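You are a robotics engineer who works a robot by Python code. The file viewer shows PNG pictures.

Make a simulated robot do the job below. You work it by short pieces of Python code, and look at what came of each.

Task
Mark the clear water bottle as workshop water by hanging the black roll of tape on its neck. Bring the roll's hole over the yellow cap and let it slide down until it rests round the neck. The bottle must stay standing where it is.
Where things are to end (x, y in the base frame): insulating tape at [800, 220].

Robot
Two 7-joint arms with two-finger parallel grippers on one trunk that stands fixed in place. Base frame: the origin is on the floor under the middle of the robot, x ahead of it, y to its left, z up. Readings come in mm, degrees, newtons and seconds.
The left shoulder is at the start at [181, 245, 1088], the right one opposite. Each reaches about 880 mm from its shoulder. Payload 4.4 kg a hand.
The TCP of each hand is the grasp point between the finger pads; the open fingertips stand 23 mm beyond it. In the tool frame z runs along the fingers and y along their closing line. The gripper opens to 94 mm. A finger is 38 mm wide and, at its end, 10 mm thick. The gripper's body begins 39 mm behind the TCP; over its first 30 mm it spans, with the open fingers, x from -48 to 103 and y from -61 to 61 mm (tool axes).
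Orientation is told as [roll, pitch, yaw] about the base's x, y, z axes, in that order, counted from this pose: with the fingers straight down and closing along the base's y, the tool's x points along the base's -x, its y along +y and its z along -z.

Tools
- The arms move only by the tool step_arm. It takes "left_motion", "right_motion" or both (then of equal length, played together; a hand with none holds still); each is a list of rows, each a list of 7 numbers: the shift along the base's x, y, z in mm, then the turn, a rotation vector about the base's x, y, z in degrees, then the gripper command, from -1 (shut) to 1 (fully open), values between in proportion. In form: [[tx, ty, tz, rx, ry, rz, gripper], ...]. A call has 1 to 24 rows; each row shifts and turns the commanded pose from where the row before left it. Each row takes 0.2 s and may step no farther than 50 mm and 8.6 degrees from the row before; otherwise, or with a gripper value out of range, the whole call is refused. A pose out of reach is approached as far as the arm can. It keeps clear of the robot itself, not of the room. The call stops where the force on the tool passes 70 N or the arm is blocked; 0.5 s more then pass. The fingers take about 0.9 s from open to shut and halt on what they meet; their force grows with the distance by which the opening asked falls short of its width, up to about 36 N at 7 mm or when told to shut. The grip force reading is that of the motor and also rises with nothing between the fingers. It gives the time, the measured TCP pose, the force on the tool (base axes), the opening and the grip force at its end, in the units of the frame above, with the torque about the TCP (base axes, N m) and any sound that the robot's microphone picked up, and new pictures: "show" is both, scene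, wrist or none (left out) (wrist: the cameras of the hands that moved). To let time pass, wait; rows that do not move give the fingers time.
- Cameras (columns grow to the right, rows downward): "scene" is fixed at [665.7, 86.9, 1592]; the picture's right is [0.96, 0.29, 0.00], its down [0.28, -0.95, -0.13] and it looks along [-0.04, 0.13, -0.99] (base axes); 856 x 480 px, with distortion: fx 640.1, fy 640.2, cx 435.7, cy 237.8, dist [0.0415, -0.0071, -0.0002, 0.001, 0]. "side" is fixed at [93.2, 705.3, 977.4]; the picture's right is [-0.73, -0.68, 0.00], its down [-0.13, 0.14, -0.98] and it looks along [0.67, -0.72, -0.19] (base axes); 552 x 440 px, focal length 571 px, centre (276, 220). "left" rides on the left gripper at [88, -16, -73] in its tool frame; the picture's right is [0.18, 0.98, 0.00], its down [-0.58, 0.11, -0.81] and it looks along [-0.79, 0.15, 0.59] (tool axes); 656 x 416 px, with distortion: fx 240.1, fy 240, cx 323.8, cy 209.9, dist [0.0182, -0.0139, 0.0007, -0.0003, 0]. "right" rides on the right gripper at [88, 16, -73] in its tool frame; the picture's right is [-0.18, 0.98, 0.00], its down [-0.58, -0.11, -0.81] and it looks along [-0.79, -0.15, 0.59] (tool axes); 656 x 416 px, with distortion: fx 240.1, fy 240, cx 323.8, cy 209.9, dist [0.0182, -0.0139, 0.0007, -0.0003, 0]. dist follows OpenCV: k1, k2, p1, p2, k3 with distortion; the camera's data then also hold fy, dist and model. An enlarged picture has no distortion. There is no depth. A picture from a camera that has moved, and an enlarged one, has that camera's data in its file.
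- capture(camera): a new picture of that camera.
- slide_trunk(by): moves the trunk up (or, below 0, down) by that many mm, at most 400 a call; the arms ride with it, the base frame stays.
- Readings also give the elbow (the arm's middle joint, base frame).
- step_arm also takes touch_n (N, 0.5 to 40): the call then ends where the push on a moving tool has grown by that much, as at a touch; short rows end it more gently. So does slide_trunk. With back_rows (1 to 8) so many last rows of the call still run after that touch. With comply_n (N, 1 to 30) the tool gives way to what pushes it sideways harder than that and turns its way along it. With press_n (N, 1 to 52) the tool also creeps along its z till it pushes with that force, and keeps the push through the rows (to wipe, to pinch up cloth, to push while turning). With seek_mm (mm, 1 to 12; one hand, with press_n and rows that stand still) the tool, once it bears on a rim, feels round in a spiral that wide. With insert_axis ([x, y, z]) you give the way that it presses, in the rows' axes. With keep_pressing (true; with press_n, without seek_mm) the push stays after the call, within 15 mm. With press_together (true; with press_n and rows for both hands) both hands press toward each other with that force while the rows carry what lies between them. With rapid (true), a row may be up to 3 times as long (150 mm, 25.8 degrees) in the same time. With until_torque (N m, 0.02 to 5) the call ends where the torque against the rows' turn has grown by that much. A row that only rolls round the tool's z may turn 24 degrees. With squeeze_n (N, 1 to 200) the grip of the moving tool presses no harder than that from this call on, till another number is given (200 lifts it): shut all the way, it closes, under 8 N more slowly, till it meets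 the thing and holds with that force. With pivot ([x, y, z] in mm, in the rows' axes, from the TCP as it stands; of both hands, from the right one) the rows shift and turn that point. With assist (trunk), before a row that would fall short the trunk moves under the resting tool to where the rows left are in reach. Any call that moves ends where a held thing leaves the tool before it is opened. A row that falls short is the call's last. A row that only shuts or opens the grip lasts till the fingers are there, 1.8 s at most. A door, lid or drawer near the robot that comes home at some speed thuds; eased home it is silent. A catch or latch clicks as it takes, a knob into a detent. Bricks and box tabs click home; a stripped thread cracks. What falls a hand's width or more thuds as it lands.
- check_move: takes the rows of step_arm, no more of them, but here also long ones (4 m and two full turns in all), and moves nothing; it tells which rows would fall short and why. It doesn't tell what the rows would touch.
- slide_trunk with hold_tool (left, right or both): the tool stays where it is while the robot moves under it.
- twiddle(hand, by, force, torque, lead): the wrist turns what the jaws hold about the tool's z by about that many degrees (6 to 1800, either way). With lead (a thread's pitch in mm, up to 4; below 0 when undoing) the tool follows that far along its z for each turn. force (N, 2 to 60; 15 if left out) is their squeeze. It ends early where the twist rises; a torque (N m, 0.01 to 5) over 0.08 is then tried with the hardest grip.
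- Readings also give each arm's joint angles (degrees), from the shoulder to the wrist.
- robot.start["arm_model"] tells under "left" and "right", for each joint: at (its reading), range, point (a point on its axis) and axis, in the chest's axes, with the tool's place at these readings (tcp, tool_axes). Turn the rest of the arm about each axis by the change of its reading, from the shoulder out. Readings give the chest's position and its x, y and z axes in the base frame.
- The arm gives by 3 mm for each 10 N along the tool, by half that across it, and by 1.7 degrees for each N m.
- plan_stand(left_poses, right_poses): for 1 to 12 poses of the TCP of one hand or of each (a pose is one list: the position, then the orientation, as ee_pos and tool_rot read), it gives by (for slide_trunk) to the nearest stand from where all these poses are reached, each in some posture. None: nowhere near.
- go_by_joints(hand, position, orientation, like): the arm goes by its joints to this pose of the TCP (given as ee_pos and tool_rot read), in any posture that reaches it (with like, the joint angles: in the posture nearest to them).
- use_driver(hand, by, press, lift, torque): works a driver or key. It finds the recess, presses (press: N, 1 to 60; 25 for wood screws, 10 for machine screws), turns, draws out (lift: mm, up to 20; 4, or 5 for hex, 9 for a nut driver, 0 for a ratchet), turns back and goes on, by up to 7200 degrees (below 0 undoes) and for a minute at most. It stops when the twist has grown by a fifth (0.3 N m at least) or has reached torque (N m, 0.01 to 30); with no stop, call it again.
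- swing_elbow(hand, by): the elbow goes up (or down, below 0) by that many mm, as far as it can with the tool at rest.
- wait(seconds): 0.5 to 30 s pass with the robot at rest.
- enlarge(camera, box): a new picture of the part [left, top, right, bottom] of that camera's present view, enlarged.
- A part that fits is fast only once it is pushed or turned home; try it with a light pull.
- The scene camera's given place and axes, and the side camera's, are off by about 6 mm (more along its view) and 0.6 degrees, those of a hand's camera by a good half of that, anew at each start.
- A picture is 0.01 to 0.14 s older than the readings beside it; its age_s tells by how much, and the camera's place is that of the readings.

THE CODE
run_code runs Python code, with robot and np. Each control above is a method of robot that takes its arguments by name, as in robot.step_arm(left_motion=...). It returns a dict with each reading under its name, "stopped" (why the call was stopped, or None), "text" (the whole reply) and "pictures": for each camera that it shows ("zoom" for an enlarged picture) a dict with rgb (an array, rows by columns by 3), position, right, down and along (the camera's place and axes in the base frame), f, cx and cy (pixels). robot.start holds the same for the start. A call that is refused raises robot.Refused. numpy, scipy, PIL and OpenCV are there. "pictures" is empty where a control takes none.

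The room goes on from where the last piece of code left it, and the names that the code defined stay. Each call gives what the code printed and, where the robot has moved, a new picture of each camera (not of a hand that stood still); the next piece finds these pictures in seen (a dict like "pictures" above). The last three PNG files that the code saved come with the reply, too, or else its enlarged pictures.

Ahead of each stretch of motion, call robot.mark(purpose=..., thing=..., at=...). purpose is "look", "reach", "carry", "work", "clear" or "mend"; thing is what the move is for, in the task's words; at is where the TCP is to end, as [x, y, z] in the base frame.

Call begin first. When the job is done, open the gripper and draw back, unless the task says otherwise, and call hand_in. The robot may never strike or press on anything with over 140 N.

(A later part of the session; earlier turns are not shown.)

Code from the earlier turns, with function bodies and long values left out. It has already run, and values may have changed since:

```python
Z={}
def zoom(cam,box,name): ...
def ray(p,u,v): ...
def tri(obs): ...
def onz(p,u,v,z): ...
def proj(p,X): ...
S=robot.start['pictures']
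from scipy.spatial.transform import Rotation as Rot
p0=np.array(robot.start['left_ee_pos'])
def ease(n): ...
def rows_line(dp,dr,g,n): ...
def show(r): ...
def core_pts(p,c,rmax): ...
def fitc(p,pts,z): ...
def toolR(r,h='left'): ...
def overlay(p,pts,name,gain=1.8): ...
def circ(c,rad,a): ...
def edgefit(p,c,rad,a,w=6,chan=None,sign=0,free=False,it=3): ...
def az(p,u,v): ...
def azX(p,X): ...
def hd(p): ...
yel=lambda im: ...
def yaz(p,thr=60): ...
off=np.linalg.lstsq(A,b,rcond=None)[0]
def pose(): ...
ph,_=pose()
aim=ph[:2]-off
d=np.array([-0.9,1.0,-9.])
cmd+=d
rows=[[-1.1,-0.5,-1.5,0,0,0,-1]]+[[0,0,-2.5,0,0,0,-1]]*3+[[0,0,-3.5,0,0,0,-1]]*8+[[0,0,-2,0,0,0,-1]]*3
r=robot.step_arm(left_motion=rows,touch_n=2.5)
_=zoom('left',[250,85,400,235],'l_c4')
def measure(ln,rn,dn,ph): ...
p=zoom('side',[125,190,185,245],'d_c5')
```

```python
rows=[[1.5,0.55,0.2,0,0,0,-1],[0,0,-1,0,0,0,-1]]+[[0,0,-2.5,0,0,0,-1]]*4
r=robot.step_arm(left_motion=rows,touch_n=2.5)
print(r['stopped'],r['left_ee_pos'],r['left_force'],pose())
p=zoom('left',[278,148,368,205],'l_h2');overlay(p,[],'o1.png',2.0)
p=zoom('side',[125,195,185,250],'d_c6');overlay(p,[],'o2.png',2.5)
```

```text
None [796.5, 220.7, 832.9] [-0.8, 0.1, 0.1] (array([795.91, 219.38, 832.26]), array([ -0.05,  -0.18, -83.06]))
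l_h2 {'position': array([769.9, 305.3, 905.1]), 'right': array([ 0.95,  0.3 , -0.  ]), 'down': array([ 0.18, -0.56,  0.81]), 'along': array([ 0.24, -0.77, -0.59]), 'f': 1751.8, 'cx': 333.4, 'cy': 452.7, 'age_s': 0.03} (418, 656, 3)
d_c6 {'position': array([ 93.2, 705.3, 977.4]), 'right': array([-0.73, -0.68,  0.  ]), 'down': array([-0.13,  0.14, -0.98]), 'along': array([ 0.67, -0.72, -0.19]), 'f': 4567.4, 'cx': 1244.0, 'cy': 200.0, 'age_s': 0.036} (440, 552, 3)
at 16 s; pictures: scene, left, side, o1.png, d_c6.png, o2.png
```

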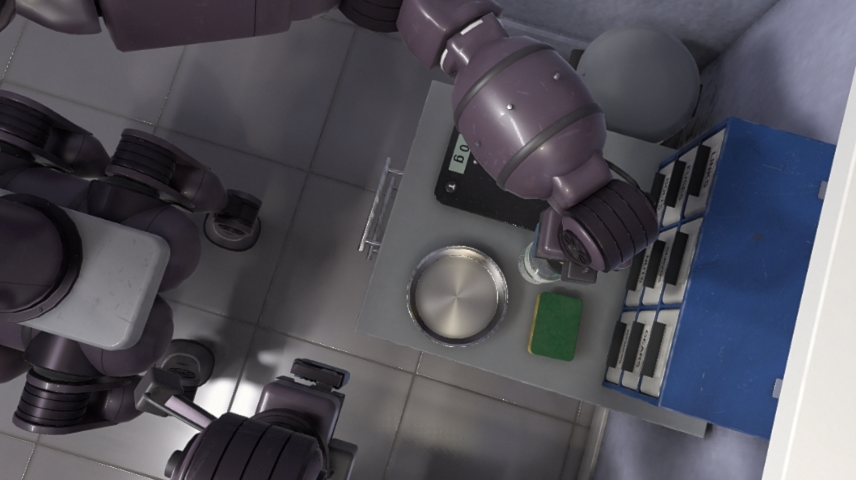

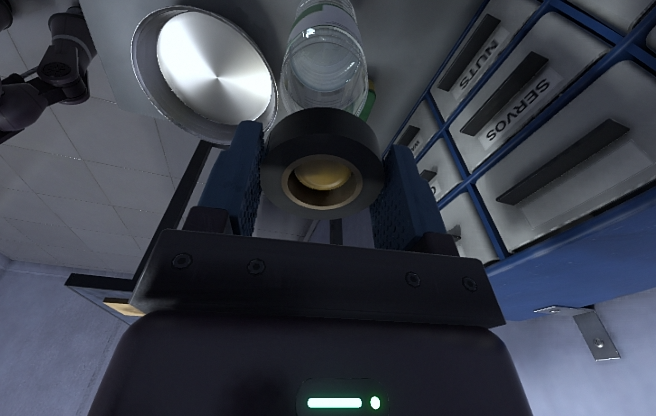

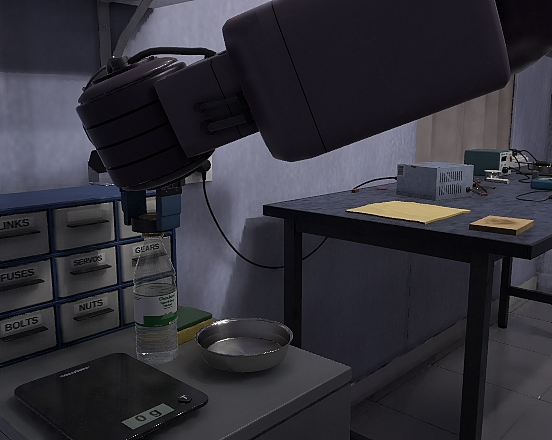

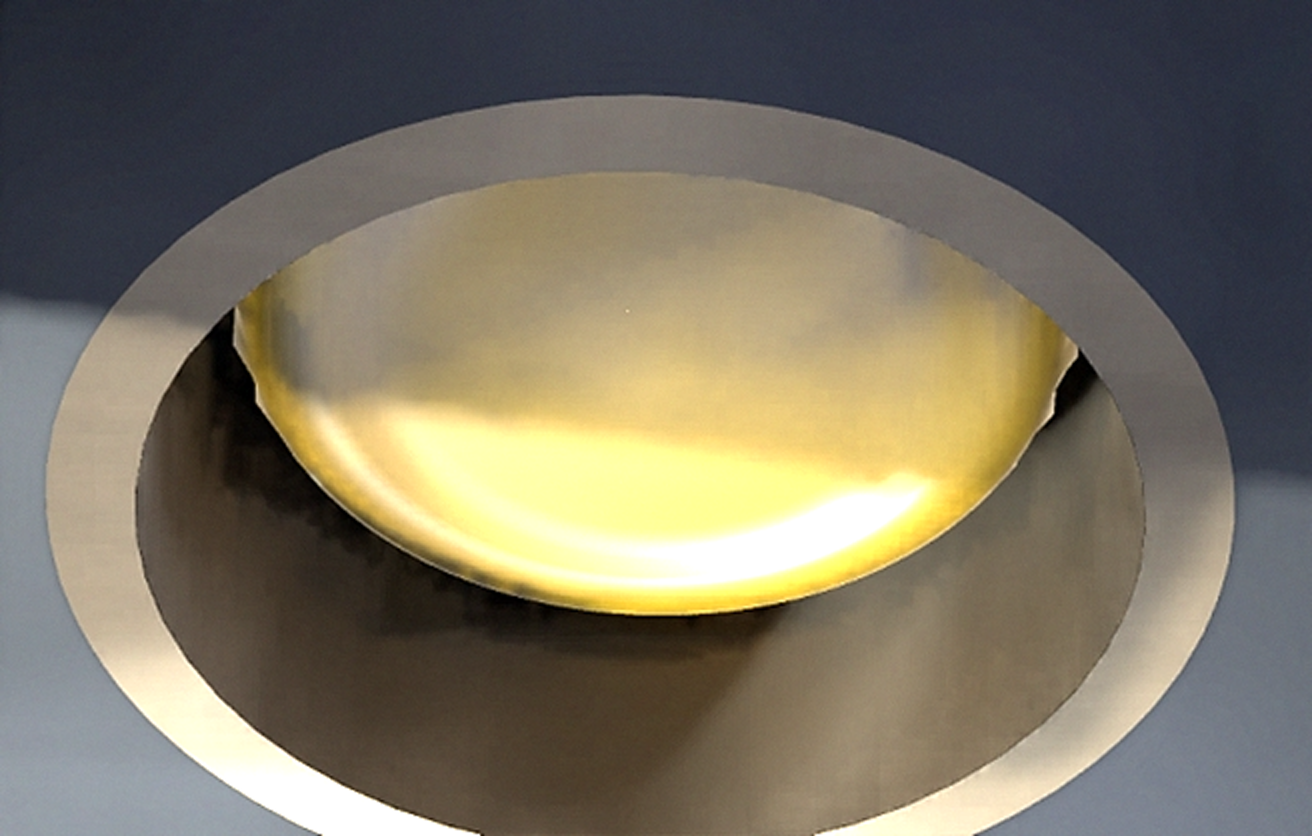

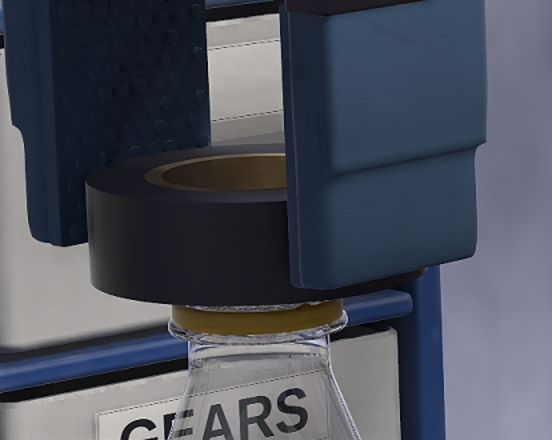

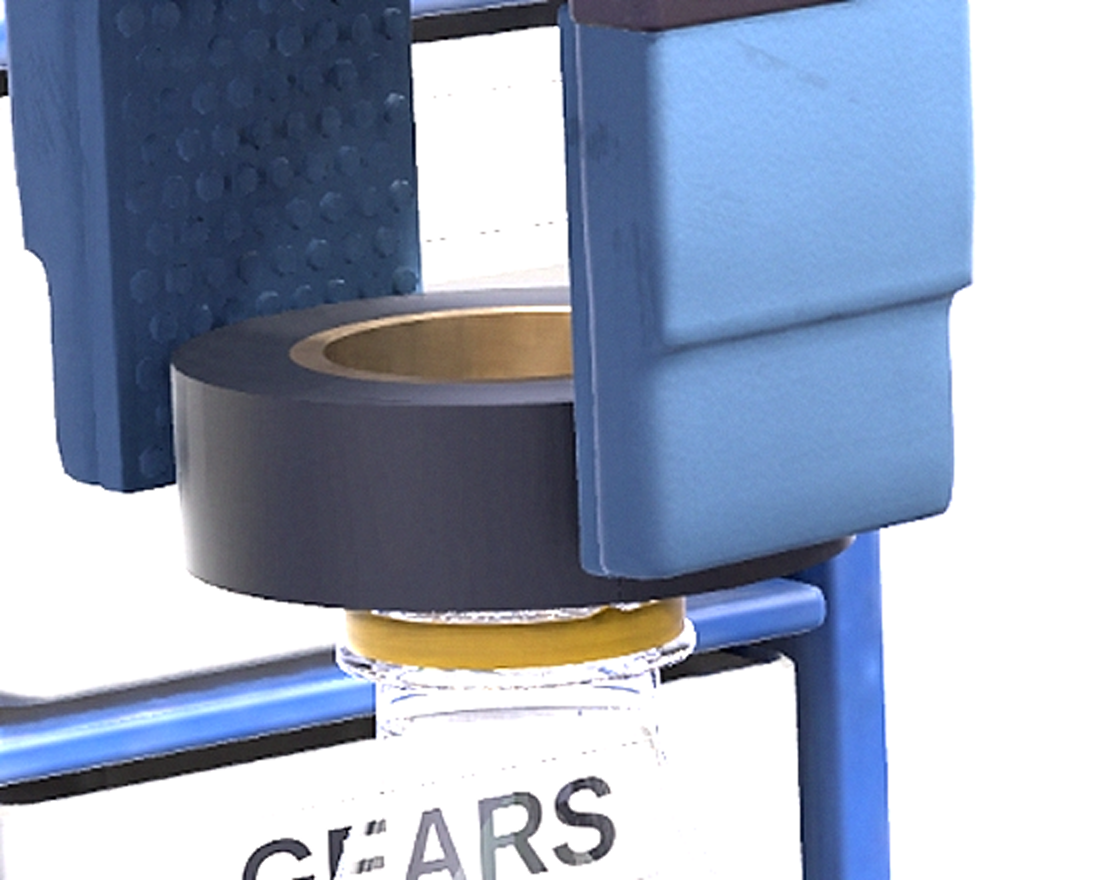

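```python
rows=[[0.3,0.2,-2,0,0,0,-1]]+[[0,0,-3,0,0,0,-1]]*7+[[0,0,-2,0,0,0,-1]]*3
r=robot.step_arm(left_motion=rows,touch_n=2.5)
print(r['stopped'],r['left_ee_pos'],r['left_force'],pose())
p=zoom('side',[110,200,200,272],'d_c7');overlay(p,[],'o2.png',2.0)
_=zoom('right',[440,95,550,165],'r_c7')
```

```text
None [797.0, 222.3, 803.5] [-0.7, 0.6, -0.1] (array([795.42, 220.75, 802.16]), array([ -0.11,  -0.12, -83.06]))
d_c7 {'position': array([ 93.2, 705.3, 977.4]), 'right': array([-0.73, -0.68,  0.  ]), 'down': array([-0.13,  0.14, -0.98]), 'along': array([ 0.67, -0.72, -0.19]), 'f': 3489.0, 'cx': 1015.4, 'cy': 122.2, 'age_s': 0.094} (440, 552, 3)
r_c7 {'position': array([ 500.5,  -16.3, 1114.2]), 'right': array([0.18, 0.98, 0.  ]), 'down': array([ 0.58, -0.11,  0.81]), 'along': array([ 0.79, -0.15, -0.59]), 'f': 1429.1, 'cx': -688.7, 'cy': 684.2, 'age_s': 0.021} (418, 656, 3)
at 18 s; pictures: scene, left, side, d_c7.png, o2.png, r_c7.png
```

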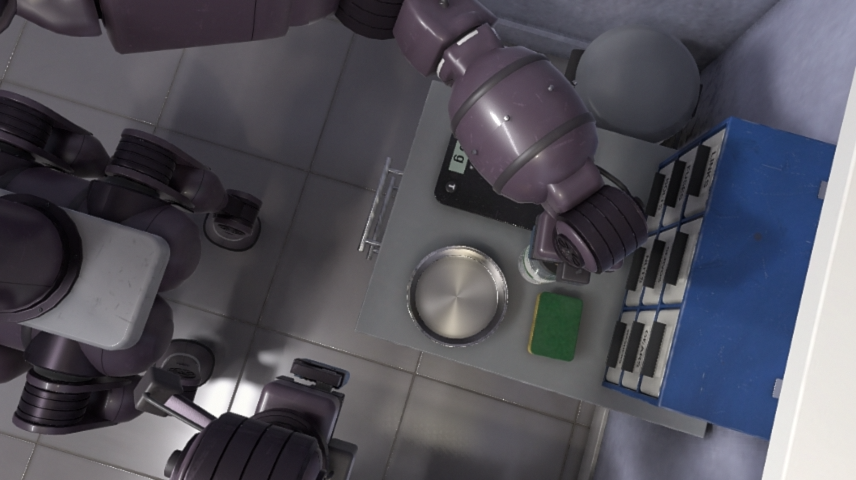

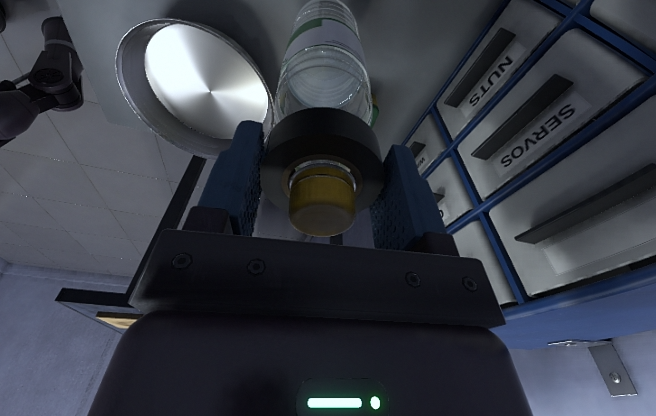

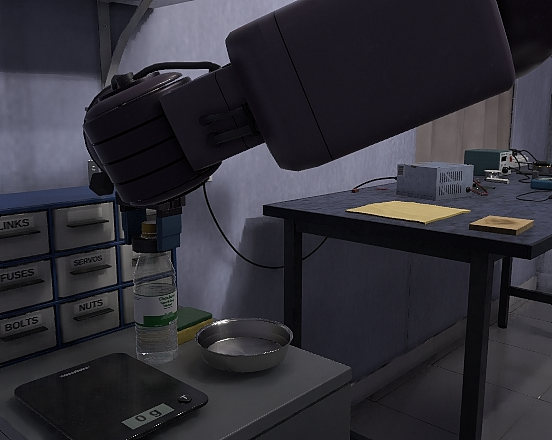

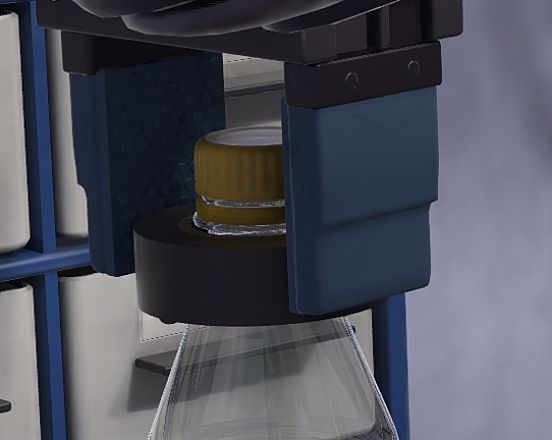

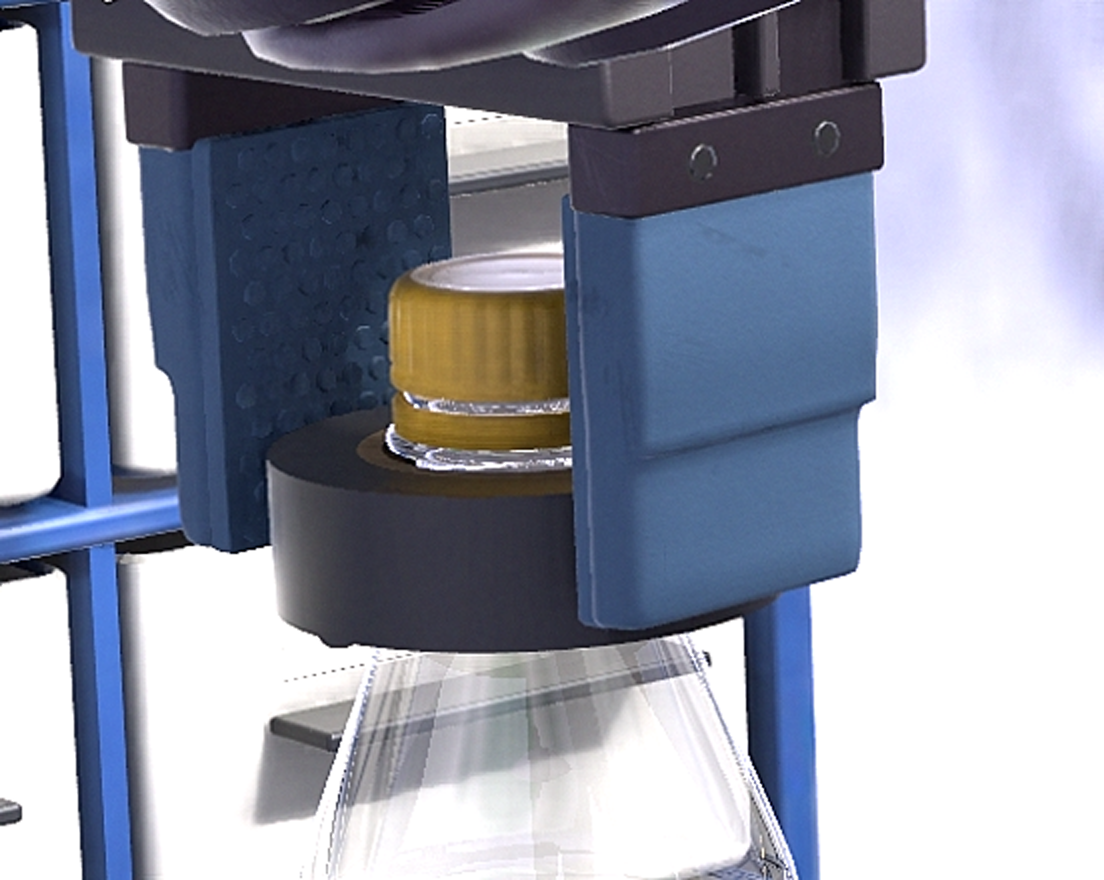

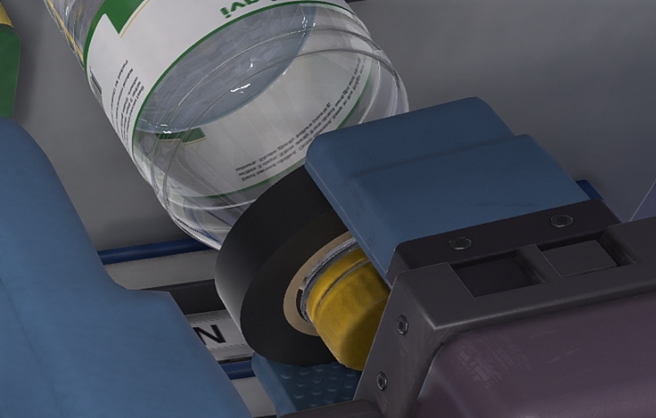

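```python
r=robot.step_arm(left_motion=[[0,0,-1.5,0,0,0,-1]]*6,touch_n=2.0)
print(r['stopped'],r['left_ee_pos'],r['left_force'],pose())
p=zoom('side',[110,200,200,272],'d_c8')
```

```text
stopped in row 4 (left hand): the force on the tool changed by as much as was asked; the commanded pose now lies on the row's line, as far along as the tool got [796.1, 221.4, 800.0] [2.0, -0.7, 1.5] (array([795.13, 220.65, 798.63]), array([ -0.06,  -0.23, -82.97]))
d_c8 {'position': array([ 93.2, 705.3, 977.4]), 'right': array([-0.73, -0.68,  0.  ]), 'down': array([-0.13,  0.14, -0.98]), 'along': array([ 0.67, -0.72, -0.19]), 'f': 3489.0, 'cx': 1015.4, 'cy': 122.2, 'age_s': 0.089} (440, 552, 3)
at 20 s; pictures: scene, side, d_c8.png
```

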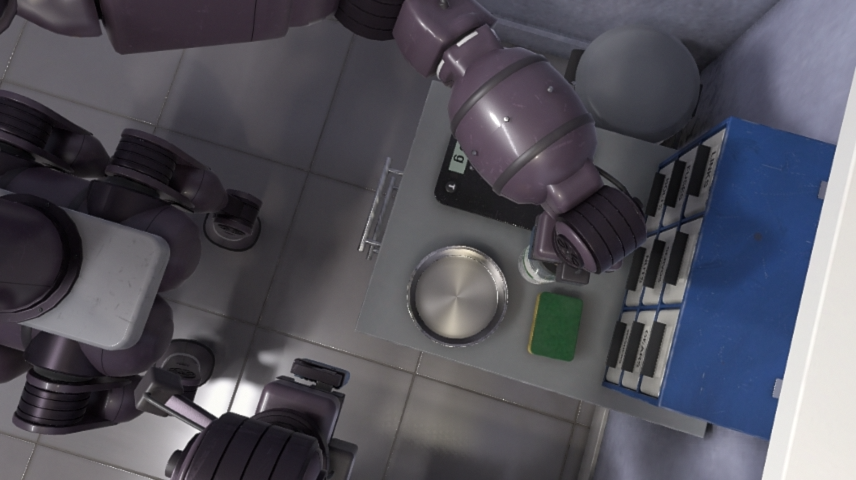

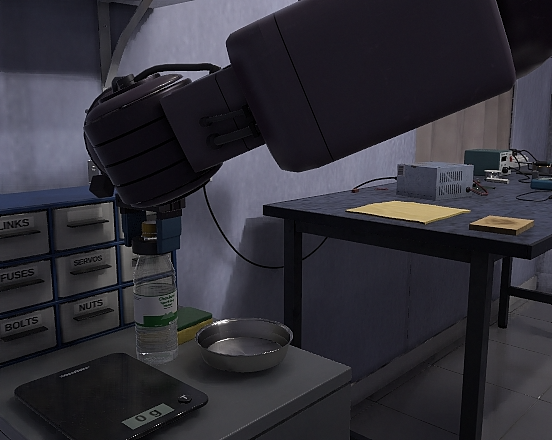

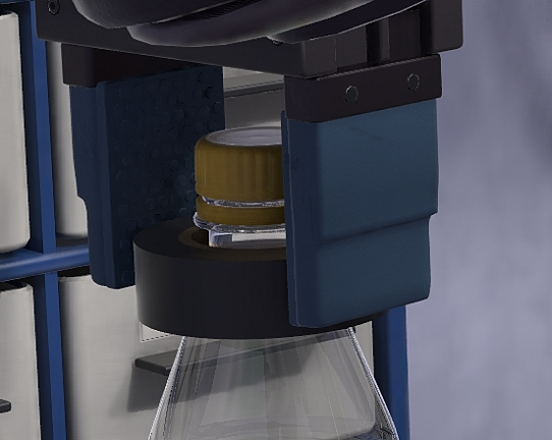

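```python
robot.mark(purpose='clear',thing='black roll of tape',at=[670,290,930])
r=robot.step_arm(left_motion=[[0,0,0,0,0,0,1]]);print(r['stopped'],r['left_width'])
if r['left_width']>85:
    a=np.array([796,221,800.]);b=np.array([670,290,930.]);n=12;s=ease(n)[:,None]
    P=(1-s)**3*a+3*s*(1-s)**2*(a+[0,0,90])+3*s*s*(1-s)*(a+[-10,5,130])+s**3*b
    r=robot.step_arm(left_motion=[[*(P[i+1]-P[i]),0,0,0,1] for i in range(n)]);show(r)
_=zoom('side',[60,205,260,370],'d_e');_=zoom('scene',[505,220,605,300],'s_e')
```

```text
None 93.5
t: 23.7
left_ee_pos: [670.5, 292.6, 931.5]
left_tool_rot: [0.0, -0.2, -83.2]
left_force: [-0.4, 0.0, -0.9]
left_torque: [0.03, 0.01, -0.02]
left_width: 93.5
left_gripper_force: 0.1
left_joint angles: [75.9, 72.9, -35.5, 109.2, 83.1, -100.9, -32.7]
left_elbow: [429.7, 536.8, 1031.1]
right_ee_pos: [588.2, -32.1, 1043.0]
right_tool_rot: [0.1, 0.0, 0.0]
right_force: [1.0, 1.4, 0.2]
right_torque: [0.03, 0.0, -0.02]
right_width: 93.7
right_gripper_force: 0.1
right_joint angles: [117.3, 52.6, -63.5, 115.1, -79.8, 98.6, -90.0]
right_elbow: [557.6, -372.1, 1151.6]
left joints allow a turn about the tool's z of: [140.0, -200.0]
trunk travel left (down, up): [-107.0, 281.0]
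chest position: [160.4, 0.8, 1098.8]
chest axes: [[0.8655, 0.0, -0.501], [-0.0001, 1.0, 0.0], [0.501, 0.0, 0.8655]]
d_e {'position': array([ 93.2, 705.3, 977.4]), 'right': array([-0.73, -0.68,  0.  ]), 'down': array([-0.13,  0.14, -0.98]), 'along': array([ 0.67, -0.72, -0.19]), 'f': 1522.5, 'cx': 585.3, 'cy': 40.0, 'age_s': 0.065} (440, 552, 3)
s_e {'position': array([ 665.7,   86.9, 1592. ]), 'right': array([0.96, 0.29, 0.  ]), 'down': array([ 0.28, -0.95, -0.13]), 'along': array([-0.04,  0.13, -0.99]), 'f': 3839.3, 'cx': -285.4, 'cy': 106.5, 'age_s': 0.059} (479, 856, 3)
at 24 s; pictures: scene, left, side, d_e.png, s_e.png
```

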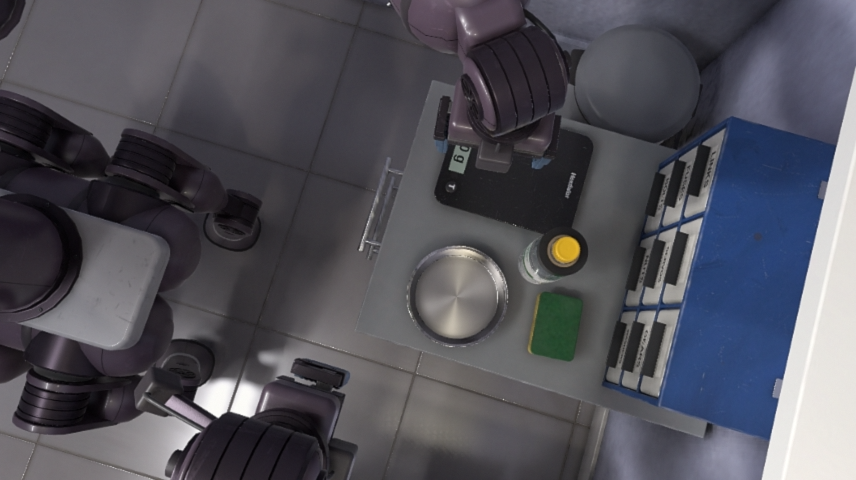

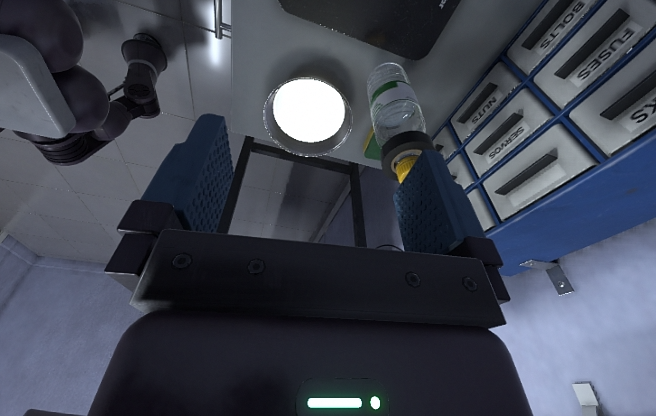

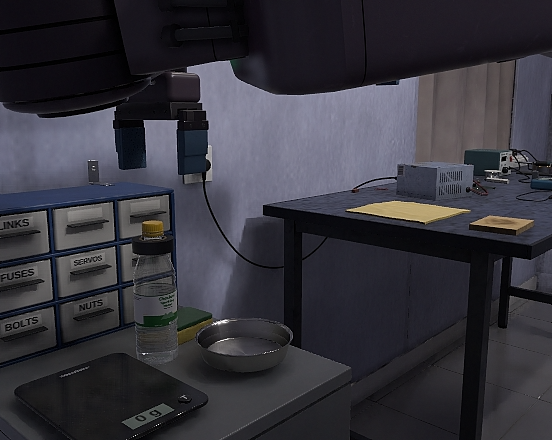

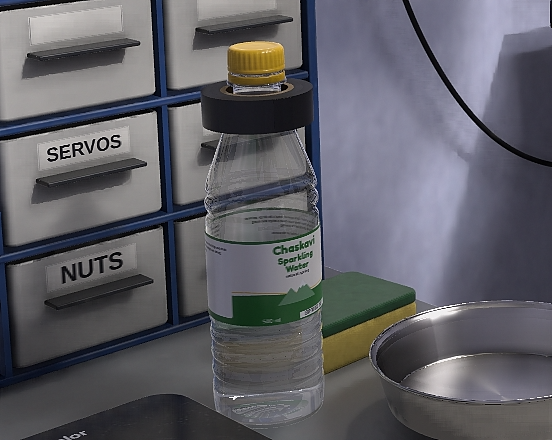

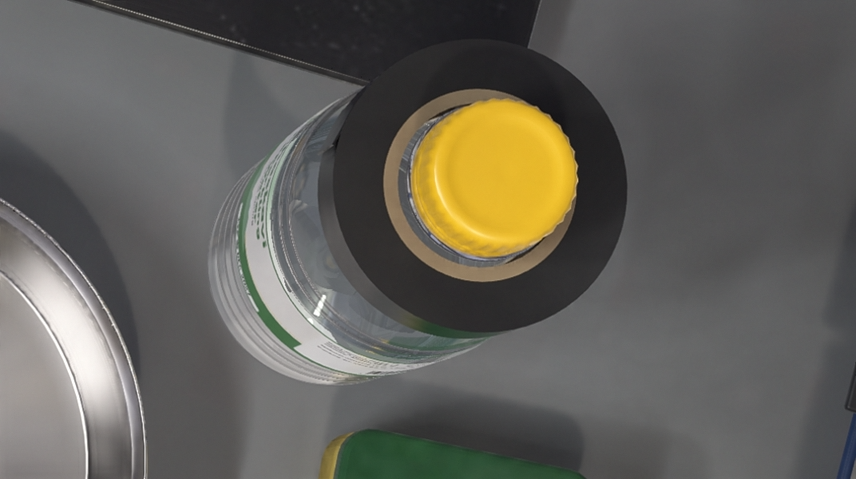

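Request:
hand_in()

```text
Handed in.
```

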